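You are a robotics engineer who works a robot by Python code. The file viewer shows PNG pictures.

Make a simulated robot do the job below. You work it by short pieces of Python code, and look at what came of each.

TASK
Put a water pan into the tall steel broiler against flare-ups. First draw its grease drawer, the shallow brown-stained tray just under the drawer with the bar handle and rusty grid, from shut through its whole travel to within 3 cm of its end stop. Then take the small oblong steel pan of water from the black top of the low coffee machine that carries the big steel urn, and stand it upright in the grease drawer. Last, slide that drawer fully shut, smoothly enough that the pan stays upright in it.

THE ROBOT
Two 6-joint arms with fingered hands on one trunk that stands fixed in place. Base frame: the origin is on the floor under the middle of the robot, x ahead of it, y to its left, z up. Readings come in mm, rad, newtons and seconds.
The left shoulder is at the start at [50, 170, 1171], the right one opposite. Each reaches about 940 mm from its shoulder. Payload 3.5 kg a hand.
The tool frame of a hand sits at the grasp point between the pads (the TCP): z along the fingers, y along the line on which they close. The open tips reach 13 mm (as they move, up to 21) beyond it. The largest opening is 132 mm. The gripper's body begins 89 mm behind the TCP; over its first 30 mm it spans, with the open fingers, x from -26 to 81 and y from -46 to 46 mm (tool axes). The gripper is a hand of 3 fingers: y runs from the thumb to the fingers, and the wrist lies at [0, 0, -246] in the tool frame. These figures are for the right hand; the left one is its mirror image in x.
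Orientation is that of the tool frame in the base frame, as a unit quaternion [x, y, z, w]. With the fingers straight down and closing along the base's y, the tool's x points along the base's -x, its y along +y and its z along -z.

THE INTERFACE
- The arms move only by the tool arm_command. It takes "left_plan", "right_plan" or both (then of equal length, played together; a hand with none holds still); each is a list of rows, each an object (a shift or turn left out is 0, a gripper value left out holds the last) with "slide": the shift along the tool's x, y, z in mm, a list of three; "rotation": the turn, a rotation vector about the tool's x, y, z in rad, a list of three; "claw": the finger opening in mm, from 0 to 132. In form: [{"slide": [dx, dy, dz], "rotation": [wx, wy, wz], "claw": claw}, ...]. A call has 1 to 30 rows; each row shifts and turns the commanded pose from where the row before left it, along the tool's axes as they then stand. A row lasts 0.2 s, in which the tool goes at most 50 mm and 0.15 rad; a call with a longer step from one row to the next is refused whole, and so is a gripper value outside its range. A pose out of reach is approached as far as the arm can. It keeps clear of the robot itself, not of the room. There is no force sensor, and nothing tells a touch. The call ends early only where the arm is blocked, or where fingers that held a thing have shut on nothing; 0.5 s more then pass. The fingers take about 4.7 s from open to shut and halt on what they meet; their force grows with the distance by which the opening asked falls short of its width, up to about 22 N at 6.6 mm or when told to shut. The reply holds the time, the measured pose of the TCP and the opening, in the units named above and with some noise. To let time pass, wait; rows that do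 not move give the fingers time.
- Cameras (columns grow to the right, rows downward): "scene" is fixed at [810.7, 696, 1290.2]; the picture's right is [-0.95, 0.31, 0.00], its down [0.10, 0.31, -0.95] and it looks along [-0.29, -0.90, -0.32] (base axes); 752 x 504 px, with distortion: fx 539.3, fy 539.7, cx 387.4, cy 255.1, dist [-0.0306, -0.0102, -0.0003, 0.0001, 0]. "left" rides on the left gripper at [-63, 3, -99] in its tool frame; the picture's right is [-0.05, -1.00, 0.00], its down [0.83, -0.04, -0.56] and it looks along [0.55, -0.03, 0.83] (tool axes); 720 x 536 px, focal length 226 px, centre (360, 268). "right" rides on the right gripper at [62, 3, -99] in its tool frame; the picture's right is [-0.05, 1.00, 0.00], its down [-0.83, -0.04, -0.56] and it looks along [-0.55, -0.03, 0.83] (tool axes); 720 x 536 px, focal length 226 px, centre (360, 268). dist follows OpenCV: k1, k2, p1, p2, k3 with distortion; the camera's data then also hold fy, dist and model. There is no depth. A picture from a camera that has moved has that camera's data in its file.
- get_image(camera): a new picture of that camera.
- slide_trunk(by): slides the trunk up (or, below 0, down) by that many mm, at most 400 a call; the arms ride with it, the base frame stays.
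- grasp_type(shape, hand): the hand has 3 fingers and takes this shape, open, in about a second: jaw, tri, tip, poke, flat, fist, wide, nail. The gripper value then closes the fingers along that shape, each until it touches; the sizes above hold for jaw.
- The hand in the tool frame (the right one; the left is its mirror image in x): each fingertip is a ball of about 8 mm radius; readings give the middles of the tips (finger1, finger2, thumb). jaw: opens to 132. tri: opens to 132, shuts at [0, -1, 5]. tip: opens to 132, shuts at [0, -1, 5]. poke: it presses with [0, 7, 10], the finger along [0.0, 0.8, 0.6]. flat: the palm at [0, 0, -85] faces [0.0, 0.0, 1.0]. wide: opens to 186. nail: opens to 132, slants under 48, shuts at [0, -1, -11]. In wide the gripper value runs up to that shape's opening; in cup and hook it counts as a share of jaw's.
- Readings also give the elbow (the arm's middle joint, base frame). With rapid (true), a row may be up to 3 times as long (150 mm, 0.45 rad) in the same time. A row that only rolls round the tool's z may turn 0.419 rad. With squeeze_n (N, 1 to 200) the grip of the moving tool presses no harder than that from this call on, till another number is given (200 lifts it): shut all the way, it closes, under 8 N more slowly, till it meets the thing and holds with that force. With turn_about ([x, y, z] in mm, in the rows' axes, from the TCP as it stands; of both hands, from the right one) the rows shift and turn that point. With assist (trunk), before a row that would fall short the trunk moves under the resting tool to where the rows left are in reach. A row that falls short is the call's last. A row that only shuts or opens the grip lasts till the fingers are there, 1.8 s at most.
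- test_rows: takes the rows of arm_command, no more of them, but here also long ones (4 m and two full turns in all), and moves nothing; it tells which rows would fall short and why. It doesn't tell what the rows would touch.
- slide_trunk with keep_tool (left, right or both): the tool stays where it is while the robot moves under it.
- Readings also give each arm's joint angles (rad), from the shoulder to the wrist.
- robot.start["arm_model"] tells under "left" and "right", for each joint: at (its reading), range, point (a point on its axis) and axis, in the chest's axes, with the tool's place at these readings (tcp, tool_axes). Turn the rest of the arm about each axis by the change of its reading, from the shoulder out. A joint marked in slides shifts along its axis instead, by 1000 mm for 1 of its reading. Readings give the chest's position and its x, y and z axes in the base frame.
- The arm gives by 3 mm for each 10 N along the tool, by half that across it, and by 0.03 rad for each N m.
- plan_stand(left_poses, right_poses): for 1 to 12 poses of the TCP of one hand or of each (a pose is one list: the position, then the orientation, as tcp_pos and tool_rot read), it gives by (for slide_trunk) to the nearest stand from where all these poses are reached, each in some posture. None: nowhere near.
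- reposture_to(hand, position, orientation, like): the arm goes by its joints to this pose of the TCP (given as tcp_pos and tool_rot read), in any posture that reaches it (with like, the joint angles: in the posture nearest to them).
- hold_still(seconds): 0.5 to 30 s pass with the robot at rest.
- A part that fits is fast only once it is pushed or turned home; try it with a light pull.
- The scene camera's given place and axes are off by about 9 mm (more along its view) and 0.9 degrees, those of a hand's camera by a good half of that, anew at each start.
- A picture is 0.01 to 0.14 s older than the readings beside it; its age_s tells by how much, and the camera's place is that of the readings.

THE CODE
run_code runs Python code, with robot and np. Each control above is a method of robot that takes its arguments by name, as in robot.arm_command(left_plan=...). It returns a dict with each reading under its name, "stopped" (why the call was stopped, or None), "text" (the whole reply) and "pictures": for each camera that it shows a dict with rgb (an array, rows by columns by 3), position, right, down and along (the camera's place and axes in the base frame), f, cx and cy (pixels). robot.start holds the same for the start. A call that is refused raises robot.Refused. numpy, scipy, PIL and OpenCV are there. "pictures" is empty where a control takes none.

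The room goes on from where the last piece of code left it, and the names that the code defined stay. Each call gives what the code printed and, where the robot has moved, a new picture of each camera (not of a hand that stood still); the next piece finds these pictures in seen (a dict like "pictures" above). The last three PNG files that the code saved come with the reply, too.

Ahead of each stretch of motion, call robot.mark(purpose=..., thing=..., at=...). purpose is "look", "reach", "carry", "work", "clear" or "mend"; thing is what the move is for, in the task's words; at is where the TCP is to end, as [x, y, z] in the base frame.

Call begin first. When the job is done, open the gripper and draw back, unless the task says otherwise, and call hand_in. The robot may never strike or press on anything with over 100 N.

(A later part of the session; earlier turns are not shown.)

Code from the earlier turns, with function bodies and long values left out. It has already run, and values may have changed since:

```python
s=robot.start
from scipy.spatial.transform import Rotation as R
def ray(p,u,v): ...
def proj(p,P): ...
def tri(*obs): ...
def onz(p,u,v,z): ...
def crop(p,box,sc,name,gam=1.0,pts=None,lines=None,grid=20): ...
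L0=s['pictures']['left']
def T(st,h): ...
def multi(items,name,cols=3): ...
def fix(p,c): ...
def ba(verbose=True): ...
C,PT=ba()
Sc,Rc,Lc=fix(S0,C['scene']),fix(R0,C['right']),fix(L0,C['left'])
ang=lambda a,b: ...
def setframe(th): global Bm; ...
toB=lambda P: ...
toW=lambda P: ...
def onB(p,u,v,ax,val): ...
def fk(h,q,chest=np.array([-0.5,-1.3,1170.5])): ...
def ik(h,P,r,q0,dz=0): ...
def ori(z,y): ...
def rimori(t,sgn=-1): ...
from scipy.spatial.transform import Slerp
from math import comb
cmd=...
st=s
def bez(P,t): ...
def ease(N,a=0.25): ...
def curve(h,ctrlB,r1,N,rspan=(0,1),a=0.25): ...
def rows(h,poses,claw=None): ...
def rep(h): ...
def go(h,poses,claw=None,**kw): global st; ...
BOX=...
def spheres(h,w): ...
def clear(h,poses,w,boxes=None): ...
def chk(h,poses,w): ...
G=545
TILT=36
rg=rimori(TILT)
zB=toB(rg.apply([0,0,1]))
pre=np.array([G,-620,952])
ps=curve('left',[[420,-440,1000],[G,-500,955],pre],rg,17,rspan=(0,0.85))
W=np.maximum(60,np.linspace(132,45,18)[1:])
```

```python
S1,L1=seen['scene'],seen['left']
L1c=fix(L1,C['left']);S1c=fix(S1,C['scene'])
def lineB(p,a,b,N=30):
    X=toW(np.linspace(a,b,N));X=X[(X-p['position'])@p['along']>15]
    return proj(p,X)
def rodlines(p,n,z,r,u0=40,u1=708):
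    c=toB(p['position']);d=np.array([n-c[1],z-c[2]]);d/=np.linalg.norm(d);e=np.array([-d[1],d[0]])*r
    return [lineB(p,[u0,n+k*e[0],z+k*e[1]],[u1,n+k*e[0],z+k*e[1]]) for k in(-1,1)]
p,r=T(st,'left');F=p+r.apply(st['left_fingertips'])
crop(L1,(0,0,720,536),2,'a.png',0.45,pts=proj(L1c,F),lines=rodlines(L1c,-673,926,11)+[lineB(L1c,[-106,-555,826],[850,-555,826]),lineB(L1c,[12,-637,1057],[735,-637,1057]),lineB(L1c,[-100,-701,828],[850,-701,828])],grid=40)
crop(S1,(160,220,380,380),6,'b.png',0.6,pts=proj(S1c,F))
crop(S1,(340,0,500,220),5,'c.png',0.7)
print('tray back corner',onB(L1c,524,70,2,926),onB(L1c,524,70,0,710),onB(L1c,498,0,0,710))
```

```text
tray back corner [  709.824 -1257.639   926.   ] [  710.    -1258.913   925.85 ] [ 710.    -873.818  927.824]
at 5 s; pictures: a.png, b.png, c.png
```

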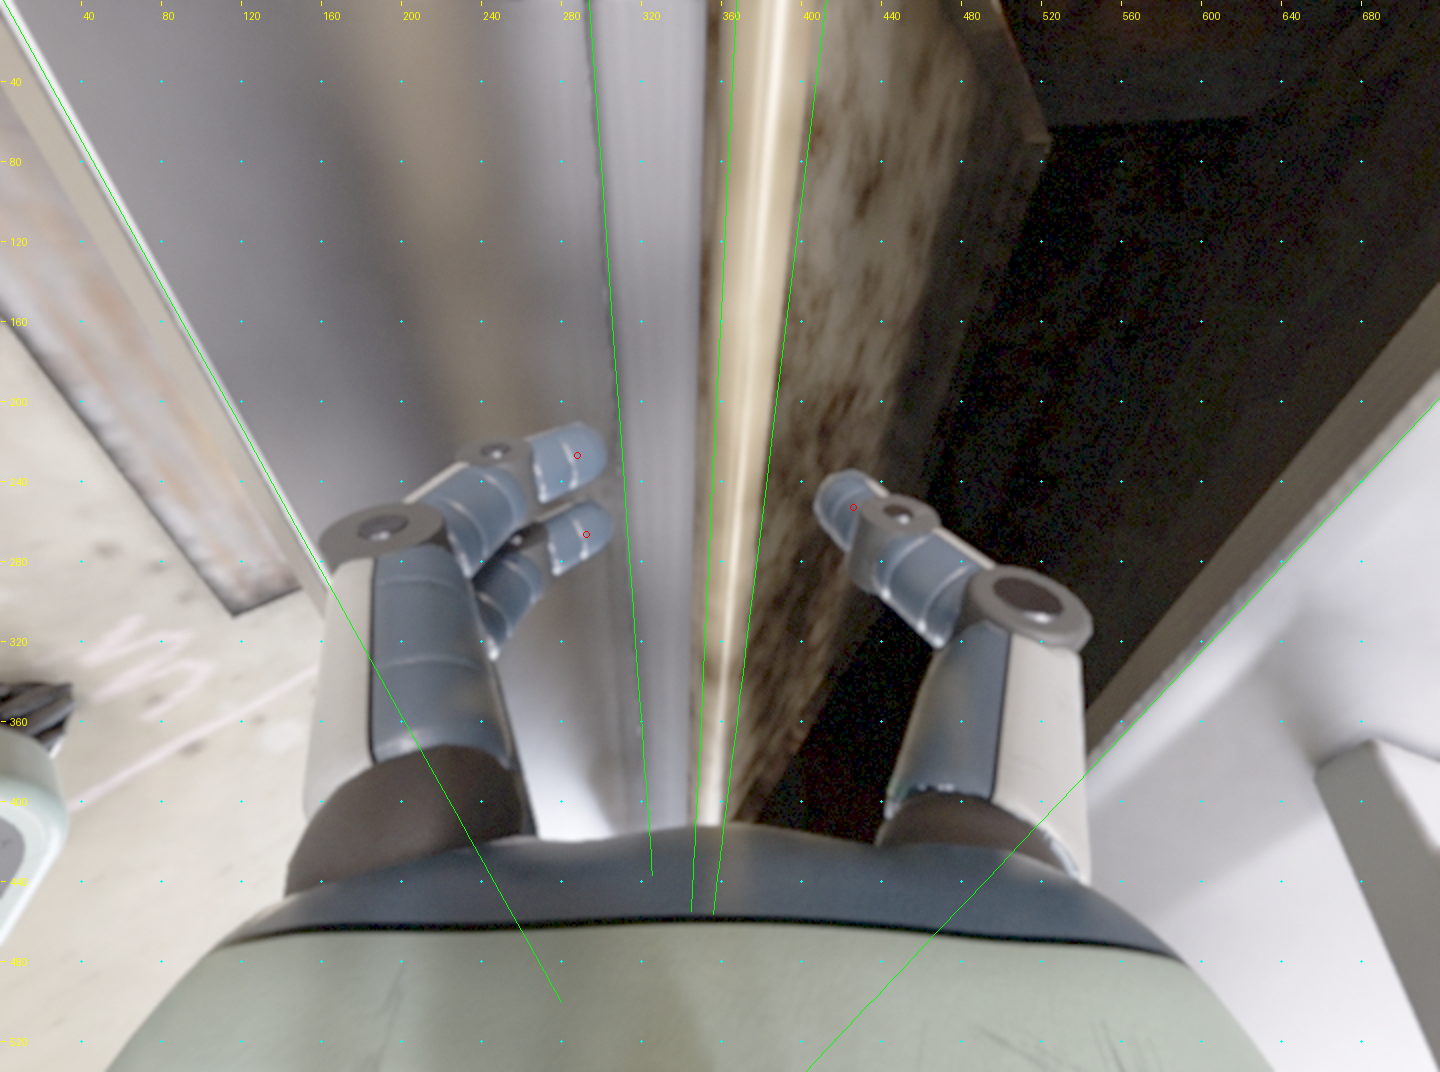

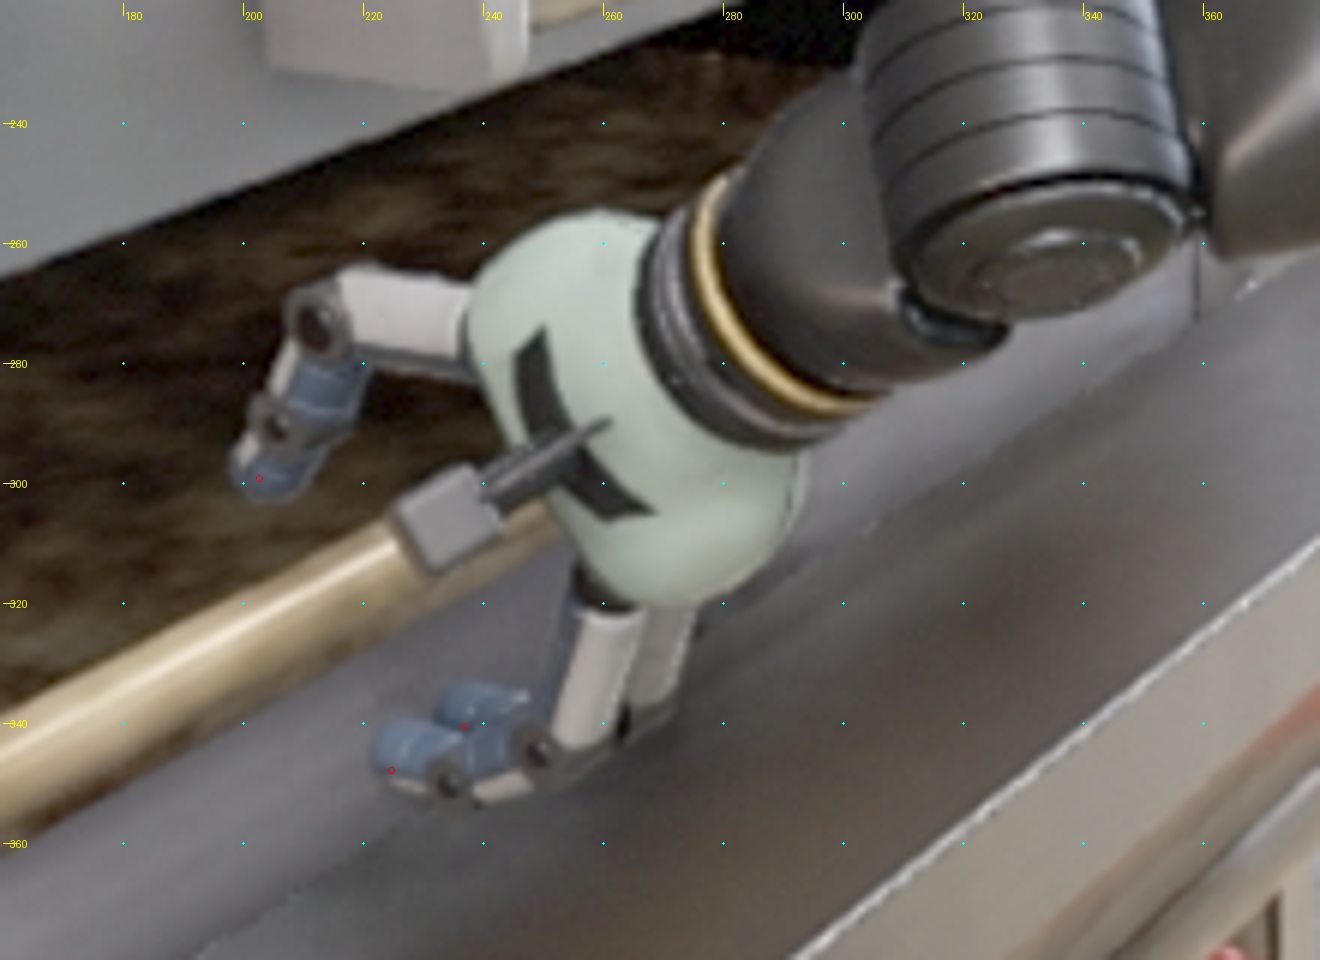

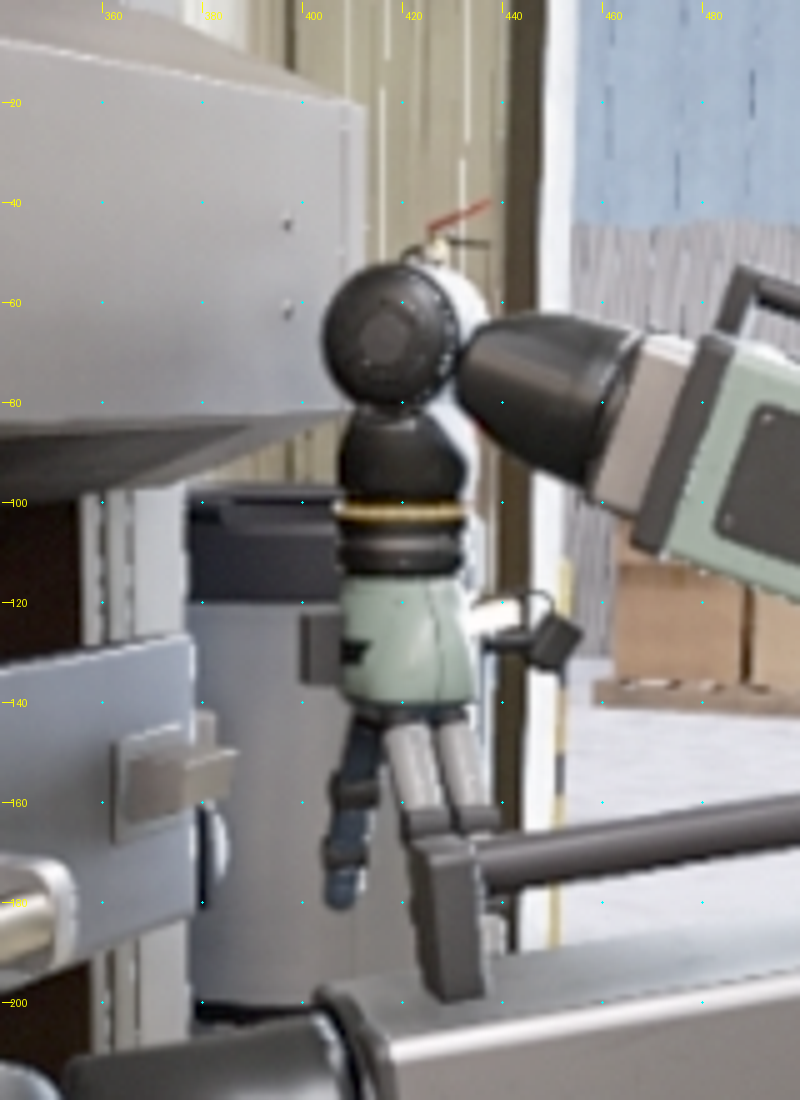

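```python
gp=np.array([G,-677.5,921])
ps=curve('left',[gp-25*zB,gp],rg,7,a=0.35)
go('left',ps,np.linspace(60,48,8)[1:])
go('left',[cmd['left']],0)
```

```text
left t 6.3 stopped None B [ 546.6 -677.5  921.4] errB [ 1.6 -0.   0.4] rot errB [ 0.002  0.001 -0.001] w 47.7 [[-12.4, 31.7, 5.2], [12.2, 32.1, 5.0], [-0.4, -32.5, 4.0]] [-0.18, 1.421, 0.0, 0.272, 0.763, -0.731, 2.136] [-0.2, -1.1, 1170.5]
left t 8.7 stopped None B [ 544.6 -678.   919.9] errB [-0.4 -0.5 -1.1] rot errB [ 0.009  0.002 -0.001] w 16.4 [[-12.4, 15.9, 5.3], [12.4, 15.9, 5.7], [0.8, -14.7, 4.6]] [-0.18, 1.422, 0.0, 0.274, 0.752, -0.735, 2.145] [0.6, -1.3, 1169.6]
at 9 s; pictures: scene, left
```

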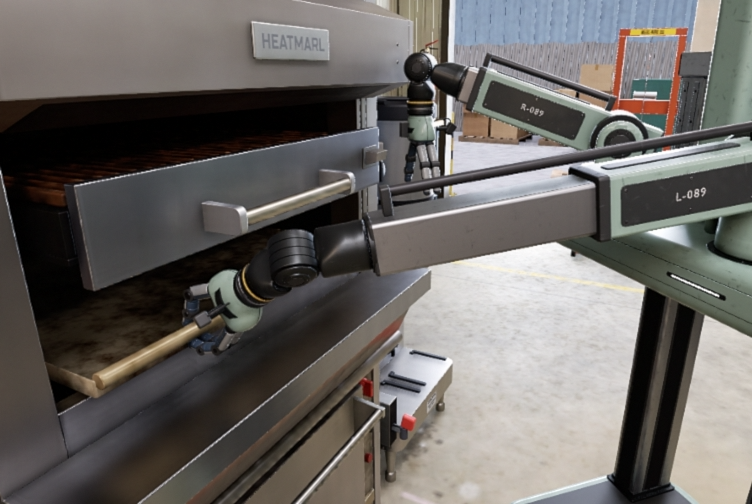

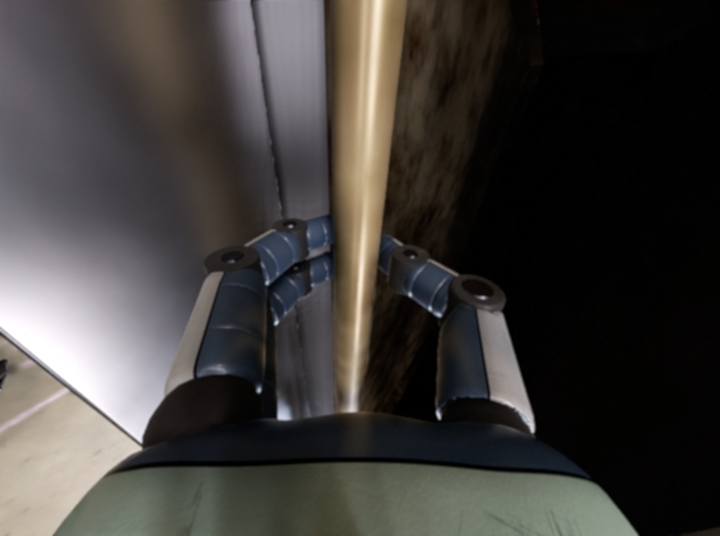

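```python
L2=seen['left'];S2=seen['scene']
robot.mark(purpose='work',thing='grease drawer',at=toW(gp+[0,200,0]).round().tolist())
D=200
go('left',curve('left',[gp+[0,D,0]],rg,15,a=0.3))
```

```text
left t 12.1 stopped None B [ 544.1 -477.8  919.9] errB [-0.9 -0.3 -1.1] rot errB [ 0.01   0.001 -0.003] w 16.0 [[-12.4, 15.9, 5.3], [12.4, 15.9, 5.7], [0.8, -14.7, 4.6]] [0.035, 1.381, 0.0, 0.124, 0.887, -0.864, 1.902] [0.4, -1.3, 1169.7]
at 12 s; pictures: scene, left
```

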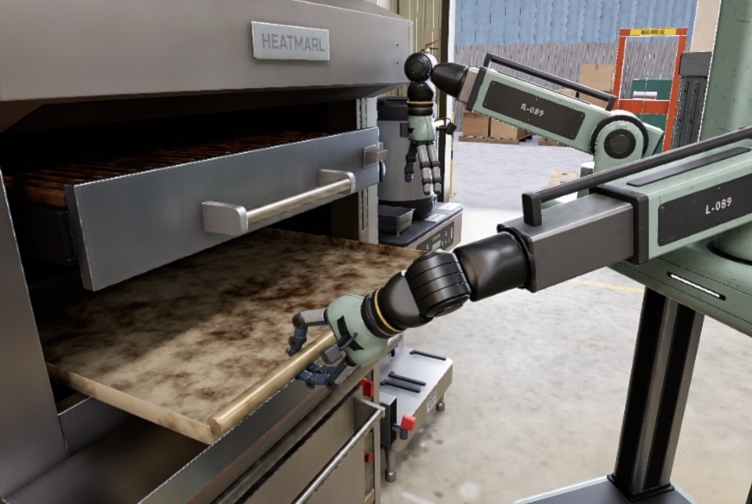

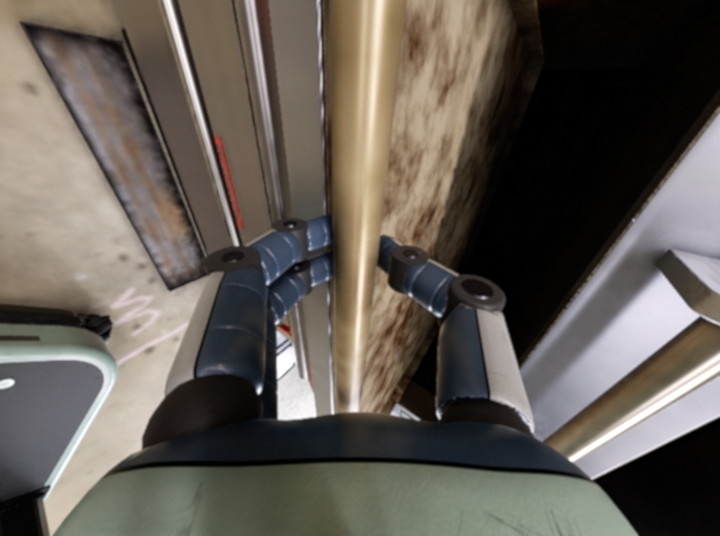

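```python
robot.mark(purpose='work',thing='grease drawer',at=toW(gp+[0,400,0]).round().tolist())
def loaded():
    p,r=T(st,'left');e=toB(p-cmd['left'][0]);re=toB((r*cmd['left'][1].inv()).as_rotvec())
    return st['stopped'] or e[1]<-2.2 or abs(st['left_width']-16.2)>2 or np.linalg.norm(re-[.01,.001,-.002])>0.012
while D<420:
    D+=20
    go('left',curve('left',[gp+[0,D,0]],rg,2))
    if loaded():break
print(D)
```

```text
left t 12.9 stopped None B [ 546.2 -456.4  920.2] errB [ 1.2  1.1 -0.8] rot errB [0.009 0.001 0.   ] w 16.0 [[-12.4, 15.9, 5.3], [12.4, 15.9, 5.7], [0.8, -14.7, 4.6]] [0.063, 1.375, 0.0, 0.11, 0.899, -0.881, 1.873] [0.6, -1.0, 1169.6]
left t 13.7 stopped None B [ 545.5 -438.7  919.8] errB [ 0.5 -1.2 -1.2] rot errB [0.009 0.001 0.   ] w 16.0 [[-12.4, 15.9, 5.3], [12.4, 15.9, 5.7], [0.8, -14.7, 4.6]] [0.091, 1.37, 0.0, 0.098, 0.909, -0.901, 1.847] [0.5, -1.1, 1169.6]
left t 14.5 stopped None B [ 544.9 -418.3  921.1] errB [-0.1 -0.8  0.1] rot errB [ 0.008 -0.    -0.001] w 16.0 [[-12.4, 15.9, 5.3], [12.4, 15.9, 5.7], [0.8, -14.7, 4.6]] [0.122, 1.367, 0.0, 0.086, 0.92, -0.922, 1.82] [0.6, -1.1, 1169.6]
left t 15.3 stopped None B [ 545.3 -397.3  920.4] errB [ 0.3  0.2 -0.6] rot errB [ 0.011  0.002 -0.   ] w 16.0 [[-12.4, 15.9, 5.3], [12.4, 15.9, 5.7], [0.8, -14.7, 4.6]] [0.157, 1.361, 0.0, 0.073, 0.932, -0.946, 1.789] [0.6, -1.0, 1169.6]
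left t 16.2 stopped None B [ 545.4 -377.4  920.2] errB [ 0.4  0.1 -0.8] rot errB [ 0.011  0.002 -0.   ] w 16.2 [[-12.4, 15.9, 5.3], [12.4, 15.9, 5.7], [0.8, -14.7, 4.6]] [0.19, 1.354, 0.0, 0.063, 0.944, -0.969, 1.758] [0.4, -1.0, 1169.6]
left t 17.0 stopped None B [ 545.6 -358.6  919.8] errB [ 0.6 -1.1 -1.2] rot errB [0.006 0.    0.001] w 16.3 [[-12.4, 15.9, 5.3], [12.4, 15.9, 5.7], [-0.1, -16.1, 3.9]] [0.225, 1.349, 0.0, 0.052, 0.955, -0.991, 1.728] [0.2, -1.1, 1169.7]
left t 17.7 stopped None B [ 545.5 -338.2  920.4] errB [ 0.5 -0.7 -0.6] rot errB [0.006 0.    0.001] w 16.3 [[-12.4, 15.9, 5.3], [12.4, 15.9, 5.7], [-0.1, -16.1, 3.9]] [0.265, 1.344, 0.0, 0.042, 0.962, -1.021, 1.698] [0.3, -1.0, 1169.6]
left t 18.6 stopped None B [ 545.  -318.1  920.7] errB [ 0.  -0.6 -0.3] rot errB [ 0.008  0.003 -0.001] w 16.2 [[-12.4, 15.9, 5.3], [12.4, 15.9, 5.7], [0.5, -14.6, 3.5]] [0.304, 1.34, 0.0, 0.033, 0.967, -1.051, 1.669] [0.5, -1.0, 1169.6]
left t 19.4 stopped None B [ 545.9 -297.3  919.3] errB [ 0.9  0.2 -1.7] rot errB [0.006 0.002 0.001] w 16.2 [[-12.4, 15.9, 5.3], [12.4, 15.9, 5.7], [0.5, -14.6, 3.5]] [0.346, 1.335, 0.0, 0.023, 0.972, -1.08, 1.637] [0.3, -0.9, 1169.6]
left t 20.4 stopped None B [ 544.7 -290.6  918.5] errB [ -0.3 -13.1  -2.5] rot errB [ 0.006  0.005 -0.004] w 14.5 [[-11.9, 12.6, 4.1], [12.1, 12.1, 3.7], [-0.1, -22.4, 6.2]] [0.368, 1.328, 0.0, 0.021, 0.981, -1.096, 1.614] [2.1, -2.7, 1170.3]
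400
at 20 s; pictures: scene, left
```

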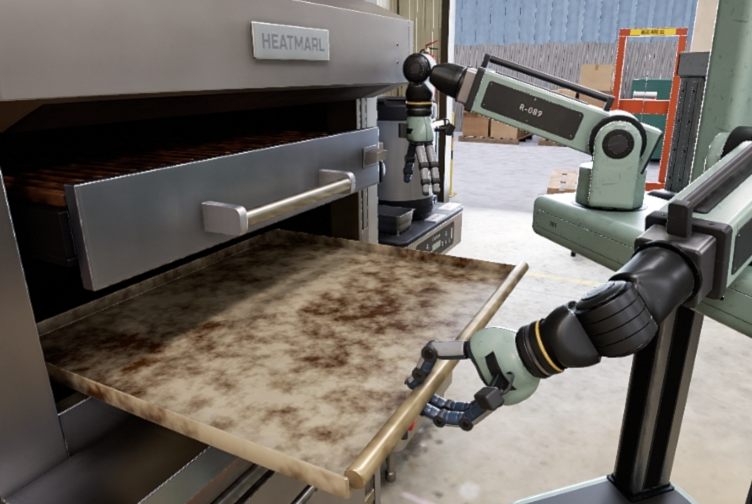

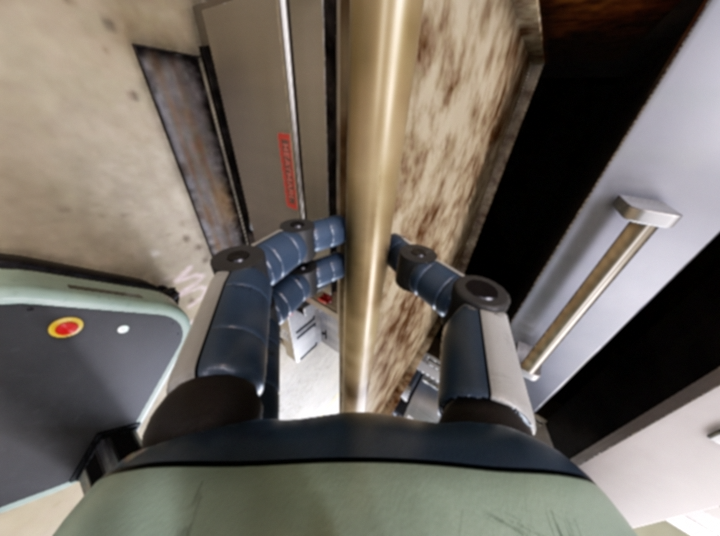

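```python
S3=seen['scene']
D=379
robot.mark(purpose='work',thing='grease drawer',at=toW(gp+[0,D,0]).round().tolist())
go('left',curve('left',[gp+[0,D,0]],rg,3))
def pic(c):return robot.get_image(camera=c)['pictures'][c]
S4,R4=pic('scene'),pic('right');S4c,R4c=fix(S4,C['scene']),fix(R4,C['right'])
multi([(S3,(320,440,400,504),7,0.8,None,None,10),(S4,(320,440,400,504),7,0.8,proj(S4c,toW([708.4,-673+380,926])),None,10)],'a.png',2)
crop(R4,(0,0,720,536),2,'b.png',0.7,grid=40)
crop(S4,(350,60,490,270),6,'c.png',0.7)
```

```text
left t 21.6 stopped None B [ 546.2 -297.1  919.1] errB [ 1.2  1.4 -1.9] rot errB [ 0.007  0.001 -0.002] w 16.9 [[-12.3, 15.5, 3.7], [11.6, 15.3, 4.4], [-0.4, -15.2, 3.7]] [0.346, 1.333, 0.0, 0.024, 0.976, -1.082, 1.634] [0.5, -0.1, 1170.0]
at 22 s; pictures: scene, left, a.png, b.png, c.png
```

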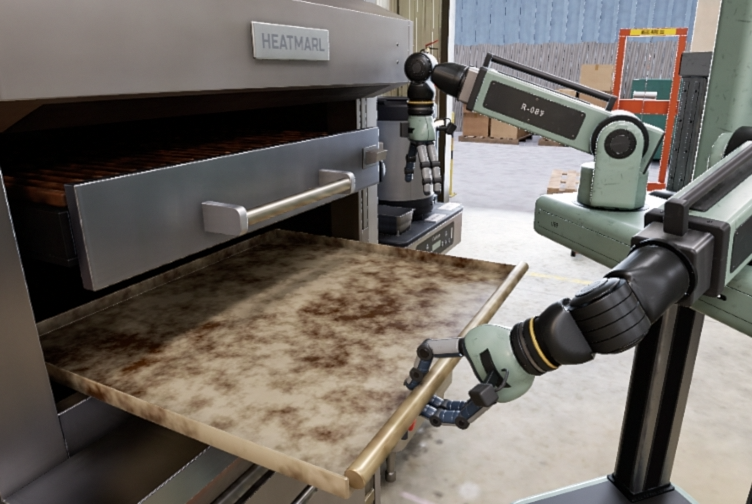

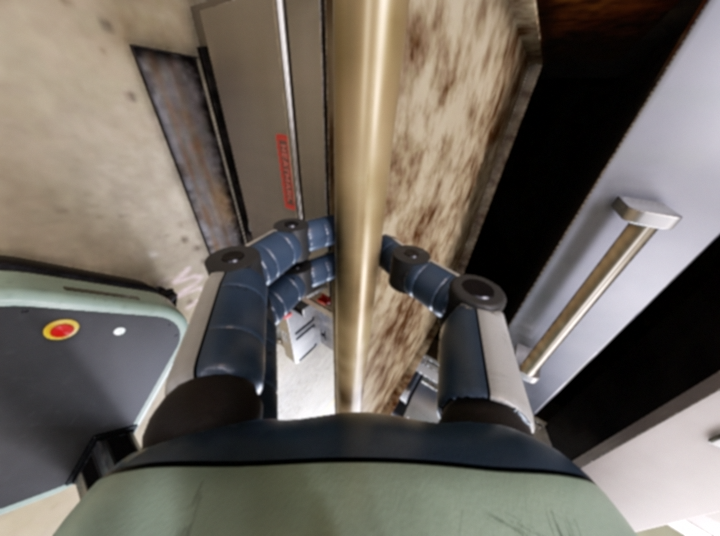

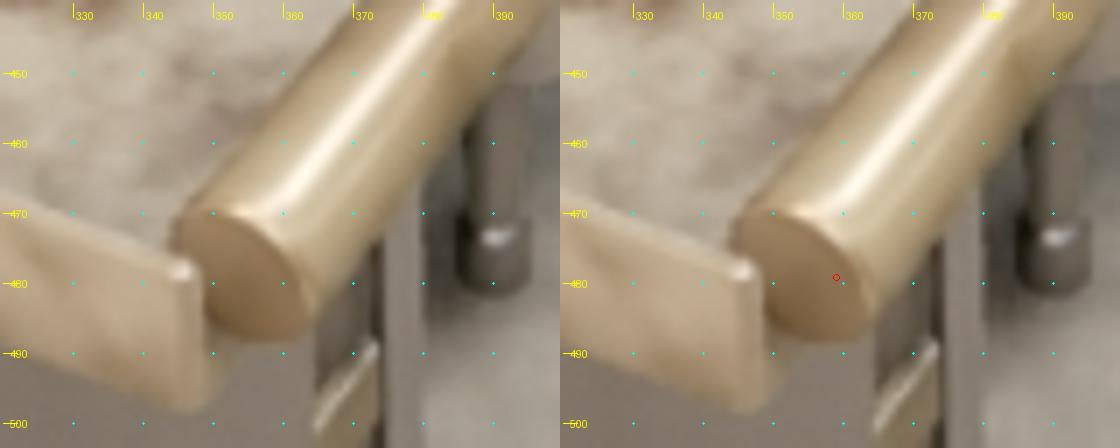

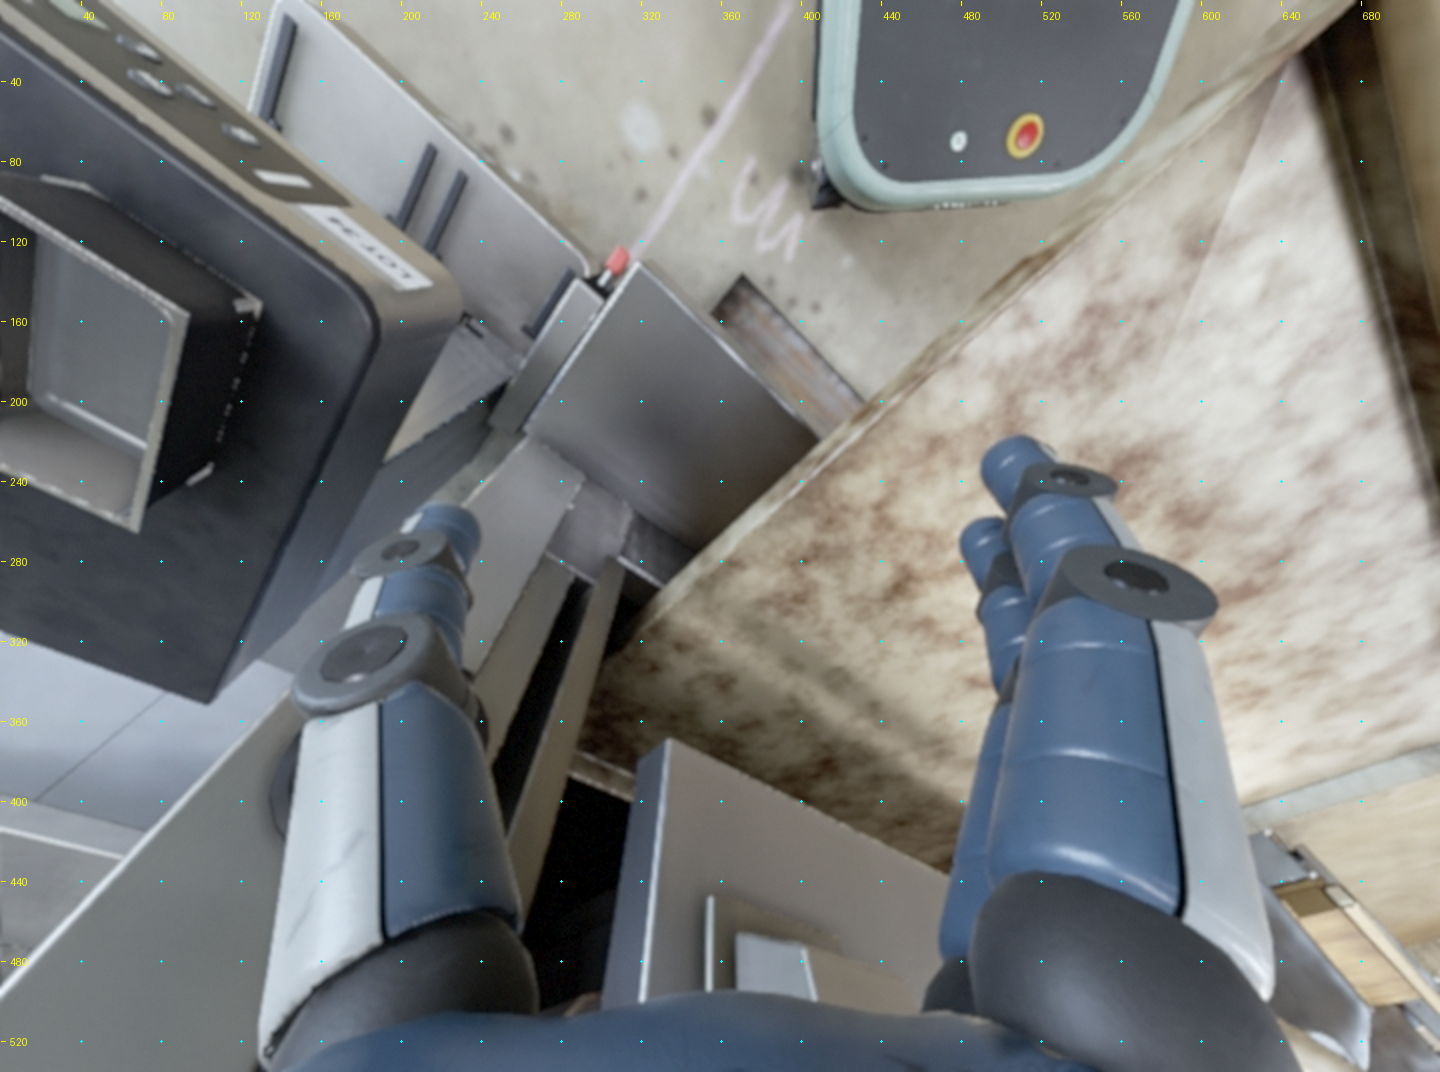

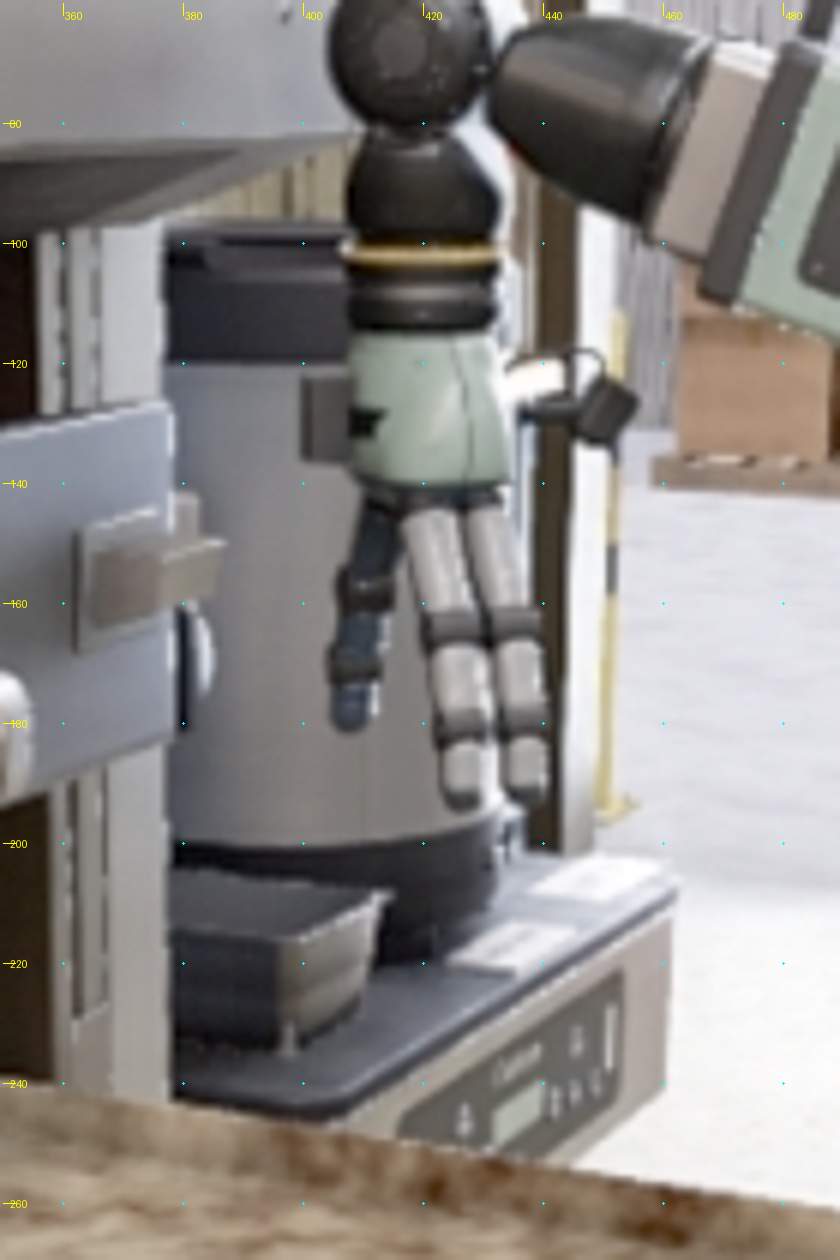

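```python
L4=pic('left');L4c=fix(L4,C['left'])
print('rod end now',onB(S4c,353.5,478.5,2,926),onB(S4c,353.5,478.5,0,708.4))
print('hood corner',onB(S1c,412,82,0,-104),onB(S1c,412,20,0,-104),onB(S1c,377,96,0,-104))
print('hood edge from left cam',onB(L4c,590,456,2,1270),onB(L4c,719,344,2,1270))
print('urn base',[onB(Sc,*uv,2,849) for uv in [(413,220),(422,219),(430,214)]])
print('cm far corner',onB(Sc,462,206,2,849))
print('urn base L',[onB(Lc,*uv,2,849) for uv in [(643,322),(640,329),(646,333)]])
for u in(-450,-500,-550):print(u,onB(Sc,390,97,0,u),onB(Sc,403,130,0,u),onB(Sc,433,190,0,u),onB(Sc,443,122,0,u))
print('knob',onB(S4c,385,168,0,-30),'latch',onB(S4c,386,152,0,40))
crop(L4,(380,300,720,536),4,'a.png',0.7)
crop(L0,(600,290,720,480),6,'b.png',0.9)
```

```text
rod end now [ 709.977 -298.069  926.   ] [ 708.4   -299.039  924.368]
hood corner [-104.    -608.572 1269.202] [-104.    -609.638 1399.922] [-104.    -698.887 1237.302]
hood edge from left cam [  96.303 -604.269 1270.   ] [ 382.473 -649.241 1270.   ]
urn base [array([-430.234, -749.103,  849.   ]), array([-453.452, -728.423,  849.   ]), array([-522.252, -729.716,  849.   ])]
cm far corner [-671.344 -672.186  849.   ]
urn base L [array([-435.774, -744.49 ,  849.   ]), array([-462.768, -734.886,  849.   ]), array([-493.255, -744.653,  849.   ])]
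-450 [-450.    -837.737 1218.388] [-450.    -793.99  1122.155] [-450.    -691.756  945.94 ] [-450.    -664.697 1150.474]
-500 [-500.    -862.758 1215.913] [-500.    -817.568 1116.504] [-500.    -711.959  934.473] [-500.    -684.006 1145.758]
-550 [-550.    -887.779 1213.439] [-550.    -841.145 1110.853] [-550.    -732.162  923.006] [-550.    -703.316 1141.042]
knob [ -30.    -641.17  1082.531] latch [  40.    -602.599 1130.184]
at 22 s; pictures: a.png, b.png
```

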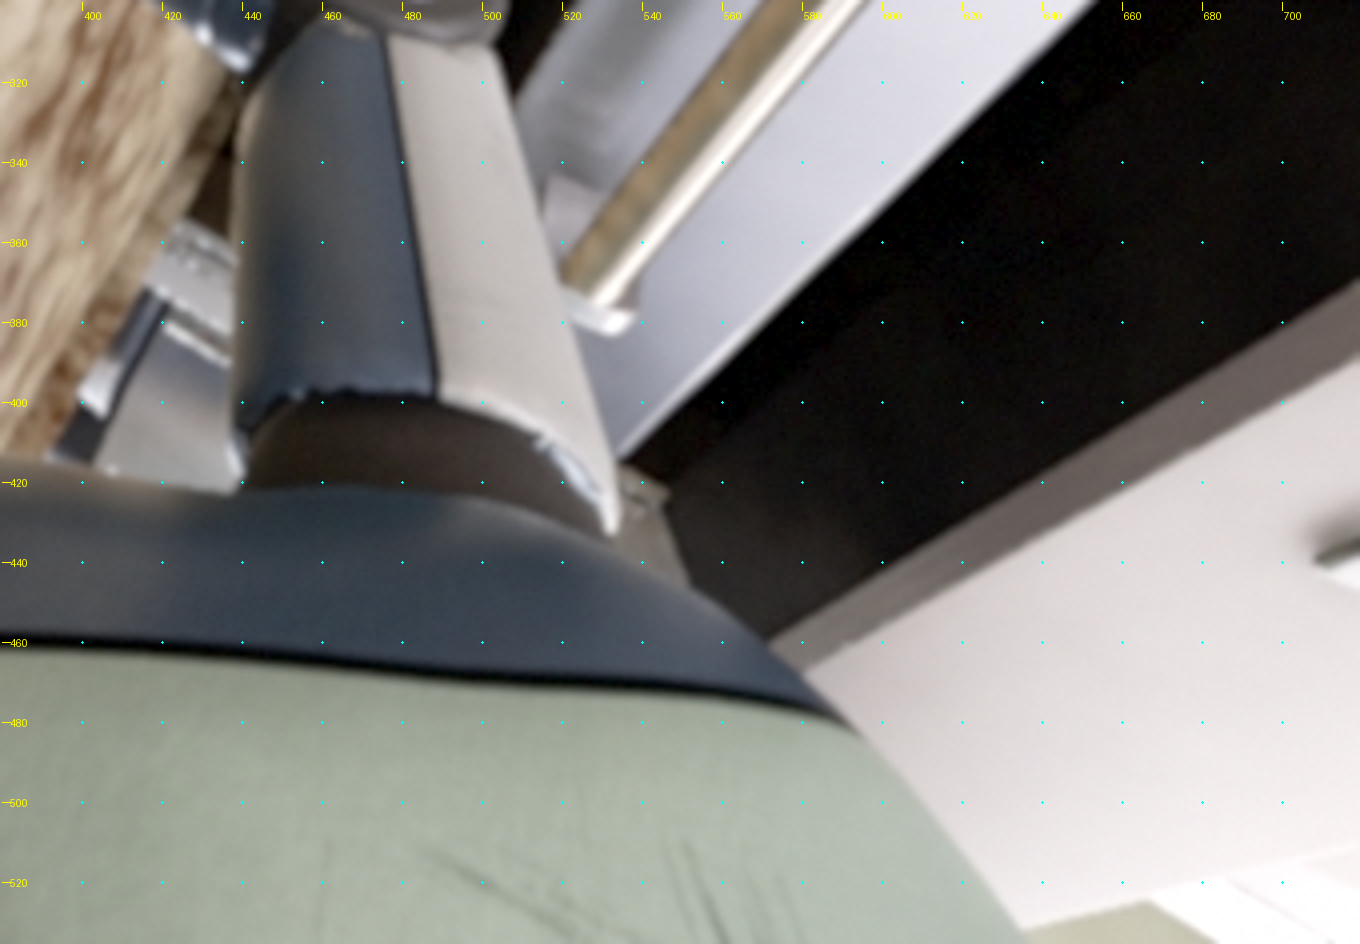

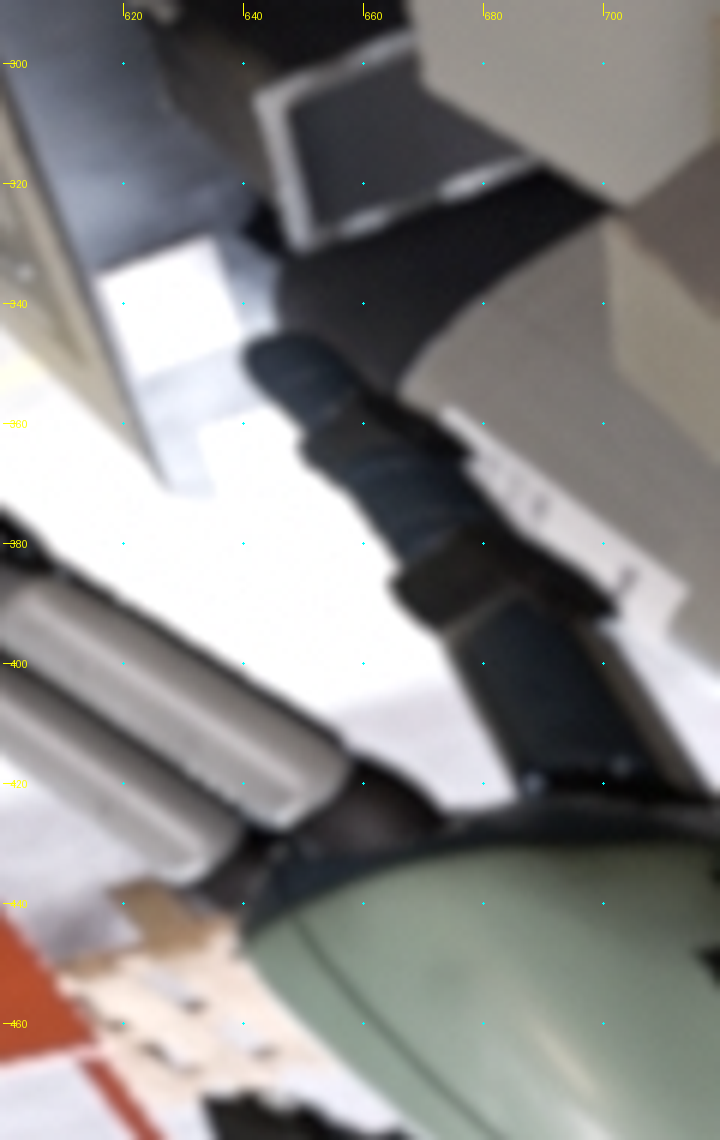

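```python
print('hood edge from left cam',onB(L4c,580,467,2,1270),onB(L4c,719,388,2,1270))
for z in(1000,1020,1041):print('chest front top',z,onz(Sc,537,203,z),onz(Sc,750,296,z))
print('chest corner',tri((Sc,535,229),(Lc,444,378)), 'drawer corner',toW([37,-287,926]))
BOX['hood']=([-104,-1500,1268],[850,-608,1600]);BOX['hood2']=([-104,-1500,1236],[850,-650,1600]);BOX['knob']=([-60,-701,1050],[0,-640,1115]);BOX['tray']=([35,-880,897],[713,-287,927])
print(ik('left',*cmd['left'],st['left_joint angles'],-90),ik('left',toW(gp-[0,6,0]),rg,st['left_joint angles'],-90))
rd=ori([0,0,-1],[1,0,0])
for P in([-303,-797,895],[-303,-797,990],[-85,-555,990],[0,-545,990],[200,-470,990],[220,-460,945]):
    print(P,ik('right',toW(P),rd,st['right_joint angles'],-90),{k:v[0] for k,v in clear('right',[(toW(P),rd)],100).items() if v[0]<60})
```

```text
hood edge from left cam [  62.882 -594.961 1270.   ] [ 352.725 -595.683 1270.   ]
chest front top 1000 [  97.944 -359.16  1000.   ] [ 126.054  212.06  1000.   ]
chest front top 1020 [ 146.442 -287.178 1020.   ] [ 172.635  245.101 1020.   ]
chest front top 1041 [ 197.364 -211.596 1041.   ] [ 221.545  279.793 1041.   ]
chest corner (array([ 133.718, -304.76 ,  955.897]), [0.7, 0.7]) drawer corner [ 229.103 -176.777  926.   ]
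[ 0.345  1.535  0.     0.012  0.904 -1.197  1.811] [-0.184  1.548  0.     0.27   0.674 -0.823  2.261]
[-303, -797, 895] [ 1.112  1.659  0.     0.26   0.    -1.659 -1.898] {}
[-303, -797, 990] [ 1.112  1.795  0.     0.275  0.    -1.796 -1.898] {}
[-85, -555, 990] [ 0.784  1.941  0.     0.008  0.001 -1.941 -1.569] {'latch': 59, 'hood': 14, 'hood2': 47, 'knob': 56}
[0, -545, 990] [ 0.569  1.942  0.     0.008  0.001 -1.942 -1.354] {'updr': 58, 'latch': 24, 'hood': 23, 'hood2': 57, 'tray': 46}
[200, -470, 990] [ 0.048  1.921  0.     0.032  0.001 -1.921 -0.833] {'tray': 46}
[220, -460, 945] [-0.002  1.821  0.     0.025  0.001 -1.821 -0.783] {'tray': 1}
at 22 s; pictures: none, as the robot has not moved
```

```python
LL=[lineB(L4c,[12,-637,1181],[735,-637,1181]),lineB(L4c,[12,-637,1057],[735,-637,1057]),lineB(L4c,[-104,-609,1270],[850,-609,1270])]+rodlines(L4c,-298,925,10.5)
crop(L4,(0,0,720,536),2,'a.png',0.7,lines=LL,pts=proj(L4c,[PT['f_p1'],PT['f_p2'],PT['yb'],PT['wb'],toW([535,-637,1084.6]),toW([534,-637,1124])]),grid=40)
crop(S4,(230,0,430,130),6,'b.png',0.8)
print(tri((S4c,253.5,58),(L4c,708,440)),toB(tri((S4c,253.5,58),(L4c,708,440))[0]))
print(onB(S4c,377,126,1,-637),onB(S4c,74,185,1,-637),onB(S4c,94,290.5,1,-637))
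```

```text
(array([ 668.191, -284.617, 1329.541]), [57.1, 57.1]) [ 271.228 -673.737 1329.541]
[  14.435 -637.    1180.601] [ 711.911 -637.    1181.118] [ 712.349 -637.    1058.674]
at 22 s; pictures: a.png, b.png
```

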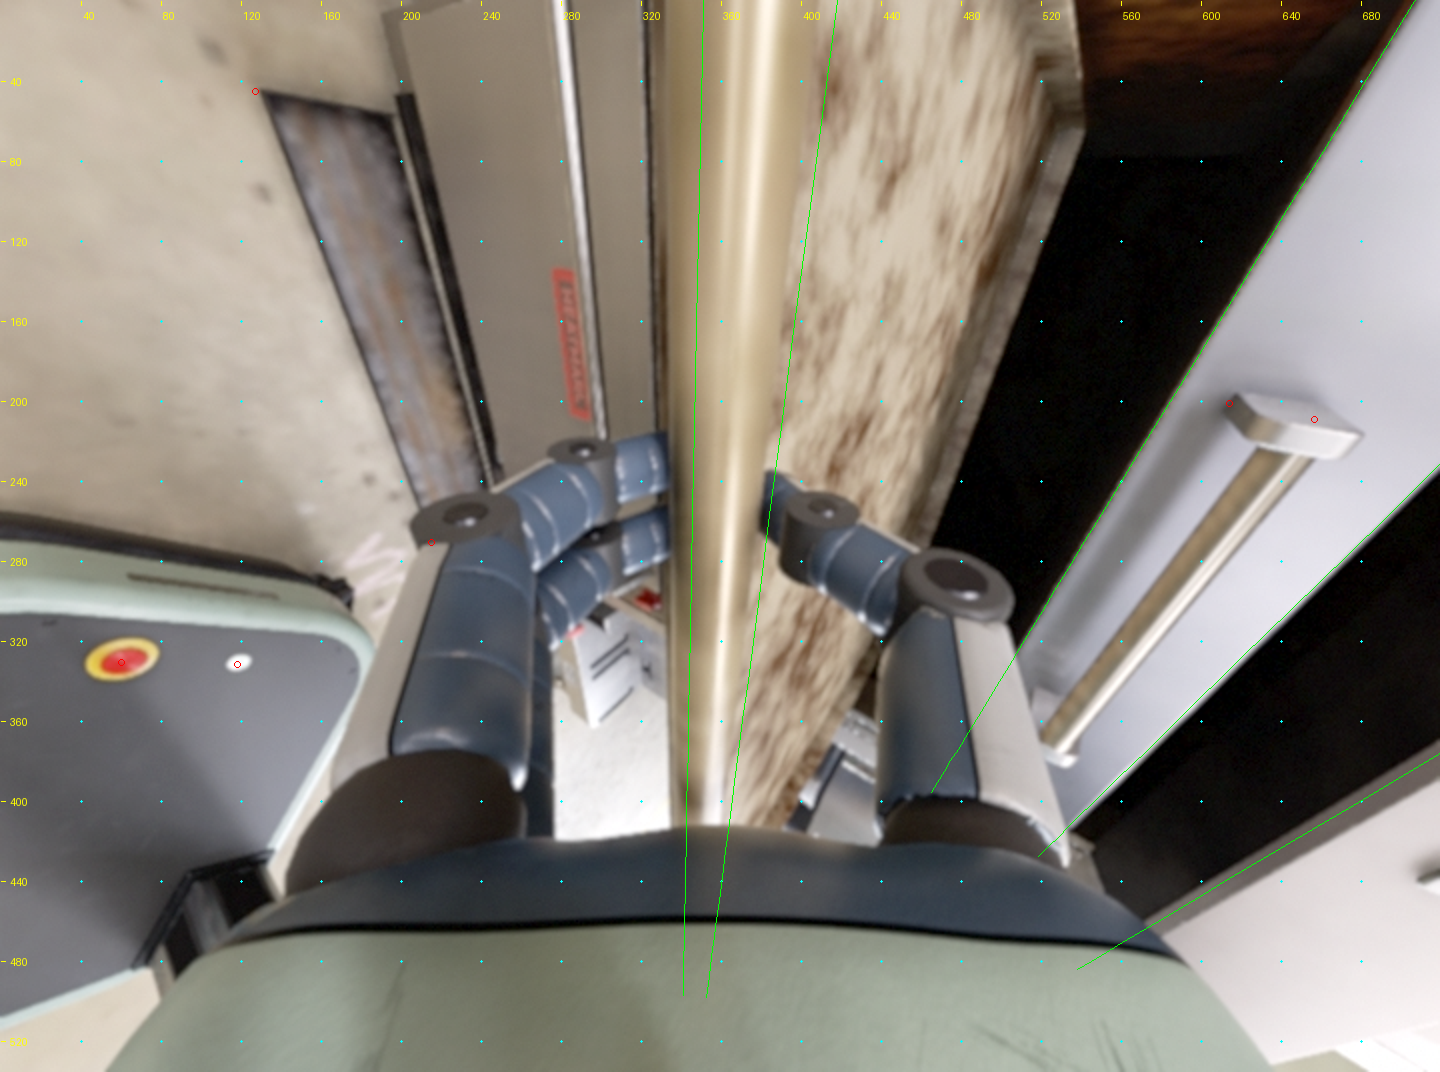

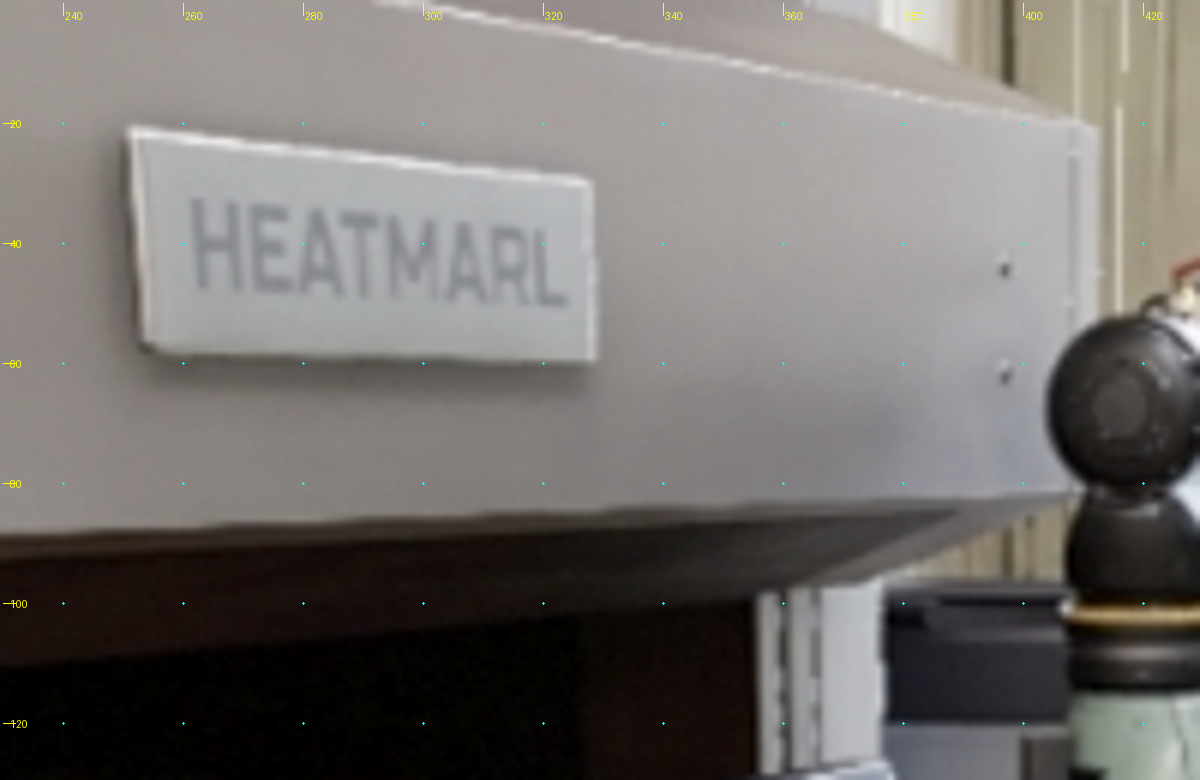

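```python
P_,e_=tri((S4c,329,59.5),(L4c,708,440));print(toB(P_),e_)
robot.mark(purpose='reach',thing='pan of water',at=toW([-303,-797,895]).round().tolist())
st=robot.slide_trunk(by=-85,keep_tool='left')
cmd['right']=(cmd['right'][0]+[0,0,-85],cmd['right'][1])
rep('left');rep('right')
```

```text
[ 268.037 -592.307 1311.466] [1.6, 1.6]
left t 23.5 stopped None B [ 546.3 -297.3  919.2] errB [ 1.3  1.2 -1.8] rot errB [ 0.007  0.001 -0.002] w 16.1 [[-12.3, 15.5, 3.7], [11.6, 15.3, 4.4], [-0.4, -15.2, 3.7]] [0.347, 1.522, 0.0, 0.012, 0.906, -1.194, 1.801] [-0.9, -0.7, 1087.1]
right t 23.5 stopped None B [ -34.4 -557.1  971. ] errB [-0.1  0.7 -0.4] rot errB [0.    0.    0.004] w 131.9 [[11.2, 74.2, 5.0], [-12.7, 73.5, 5.5], [0.1, -74.8, 3.9]] [0.658, 1.883, 0.0, 0.005, 0.0, -1.885, -2.229] [-0.9, -0.7, 1087.1]
at 23 s; pictures: scene, right
```

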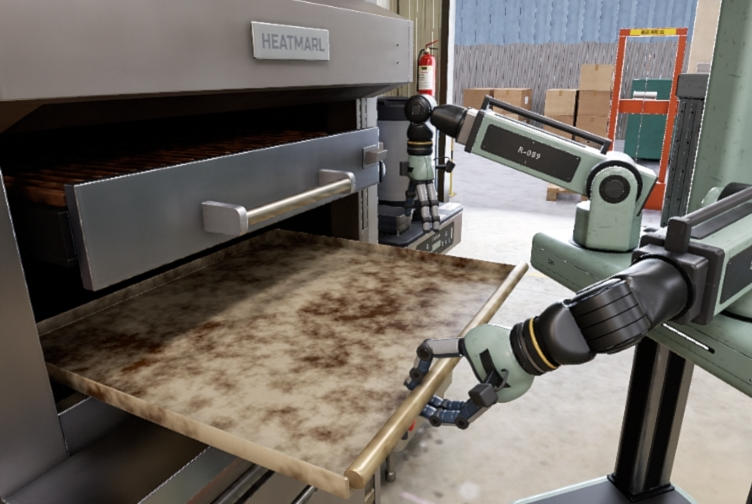

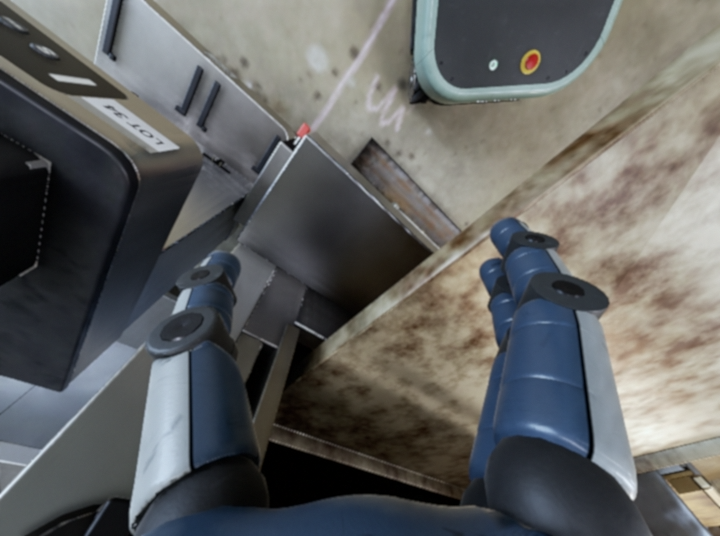

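```python
R5=seen['right']
BOX['hood']=([-104,-1500,1268],[850,-598,1600])
ps=curve('right',[[-200,-552,971],[-285,-575,971],[-292,-720,971]],rd,15,rspan=(0.05,0.9),a=0.3)
c_=clear('right',ps,132);print({k:v[:2] for k,v in c_.items()})
t_=robot.test_rows(right_plan=rows('right',ps))['text'];print(t_)
if min(v[0] for v in c_.values())>12 and 'every row' in t_:
    go('right',ps)
```

```text
{'body': (103, 0), 'postR': (76, 1), 'postL': (736, 0), 'shelf': (126, 0), 'updr': (53, 0), 'handle': (212, 0), 'latch': (37, 0), 'hood': (17, 1), 'hood2': (46, 0), 'knob': (36, 0), 'tray': (29, 0)}
every row is in reach
right fingertips at the last pose, as now bent (base frame): [[346.0, -654.0, 967.0], [363.0, -671.0, 967.0], [249.0, -767.0, 968.0]]
right t 27.6 stopped None B [-291.1 -718.6  971.6] errB [0.9 1.4 0.6] rot errB [0.001 0.003 0.003] w 131.9 [[11.2, 74.2, 5.0], [-12.7, 73.5, 5.5], [0.1, -74.8, 3.9]] [1.134, 1.787, 0.0, 0.194, -0.003, -1.785, -1.923] [-1.0, -1.0, 1087.0]
at 28 s; pictures: scene, right
```

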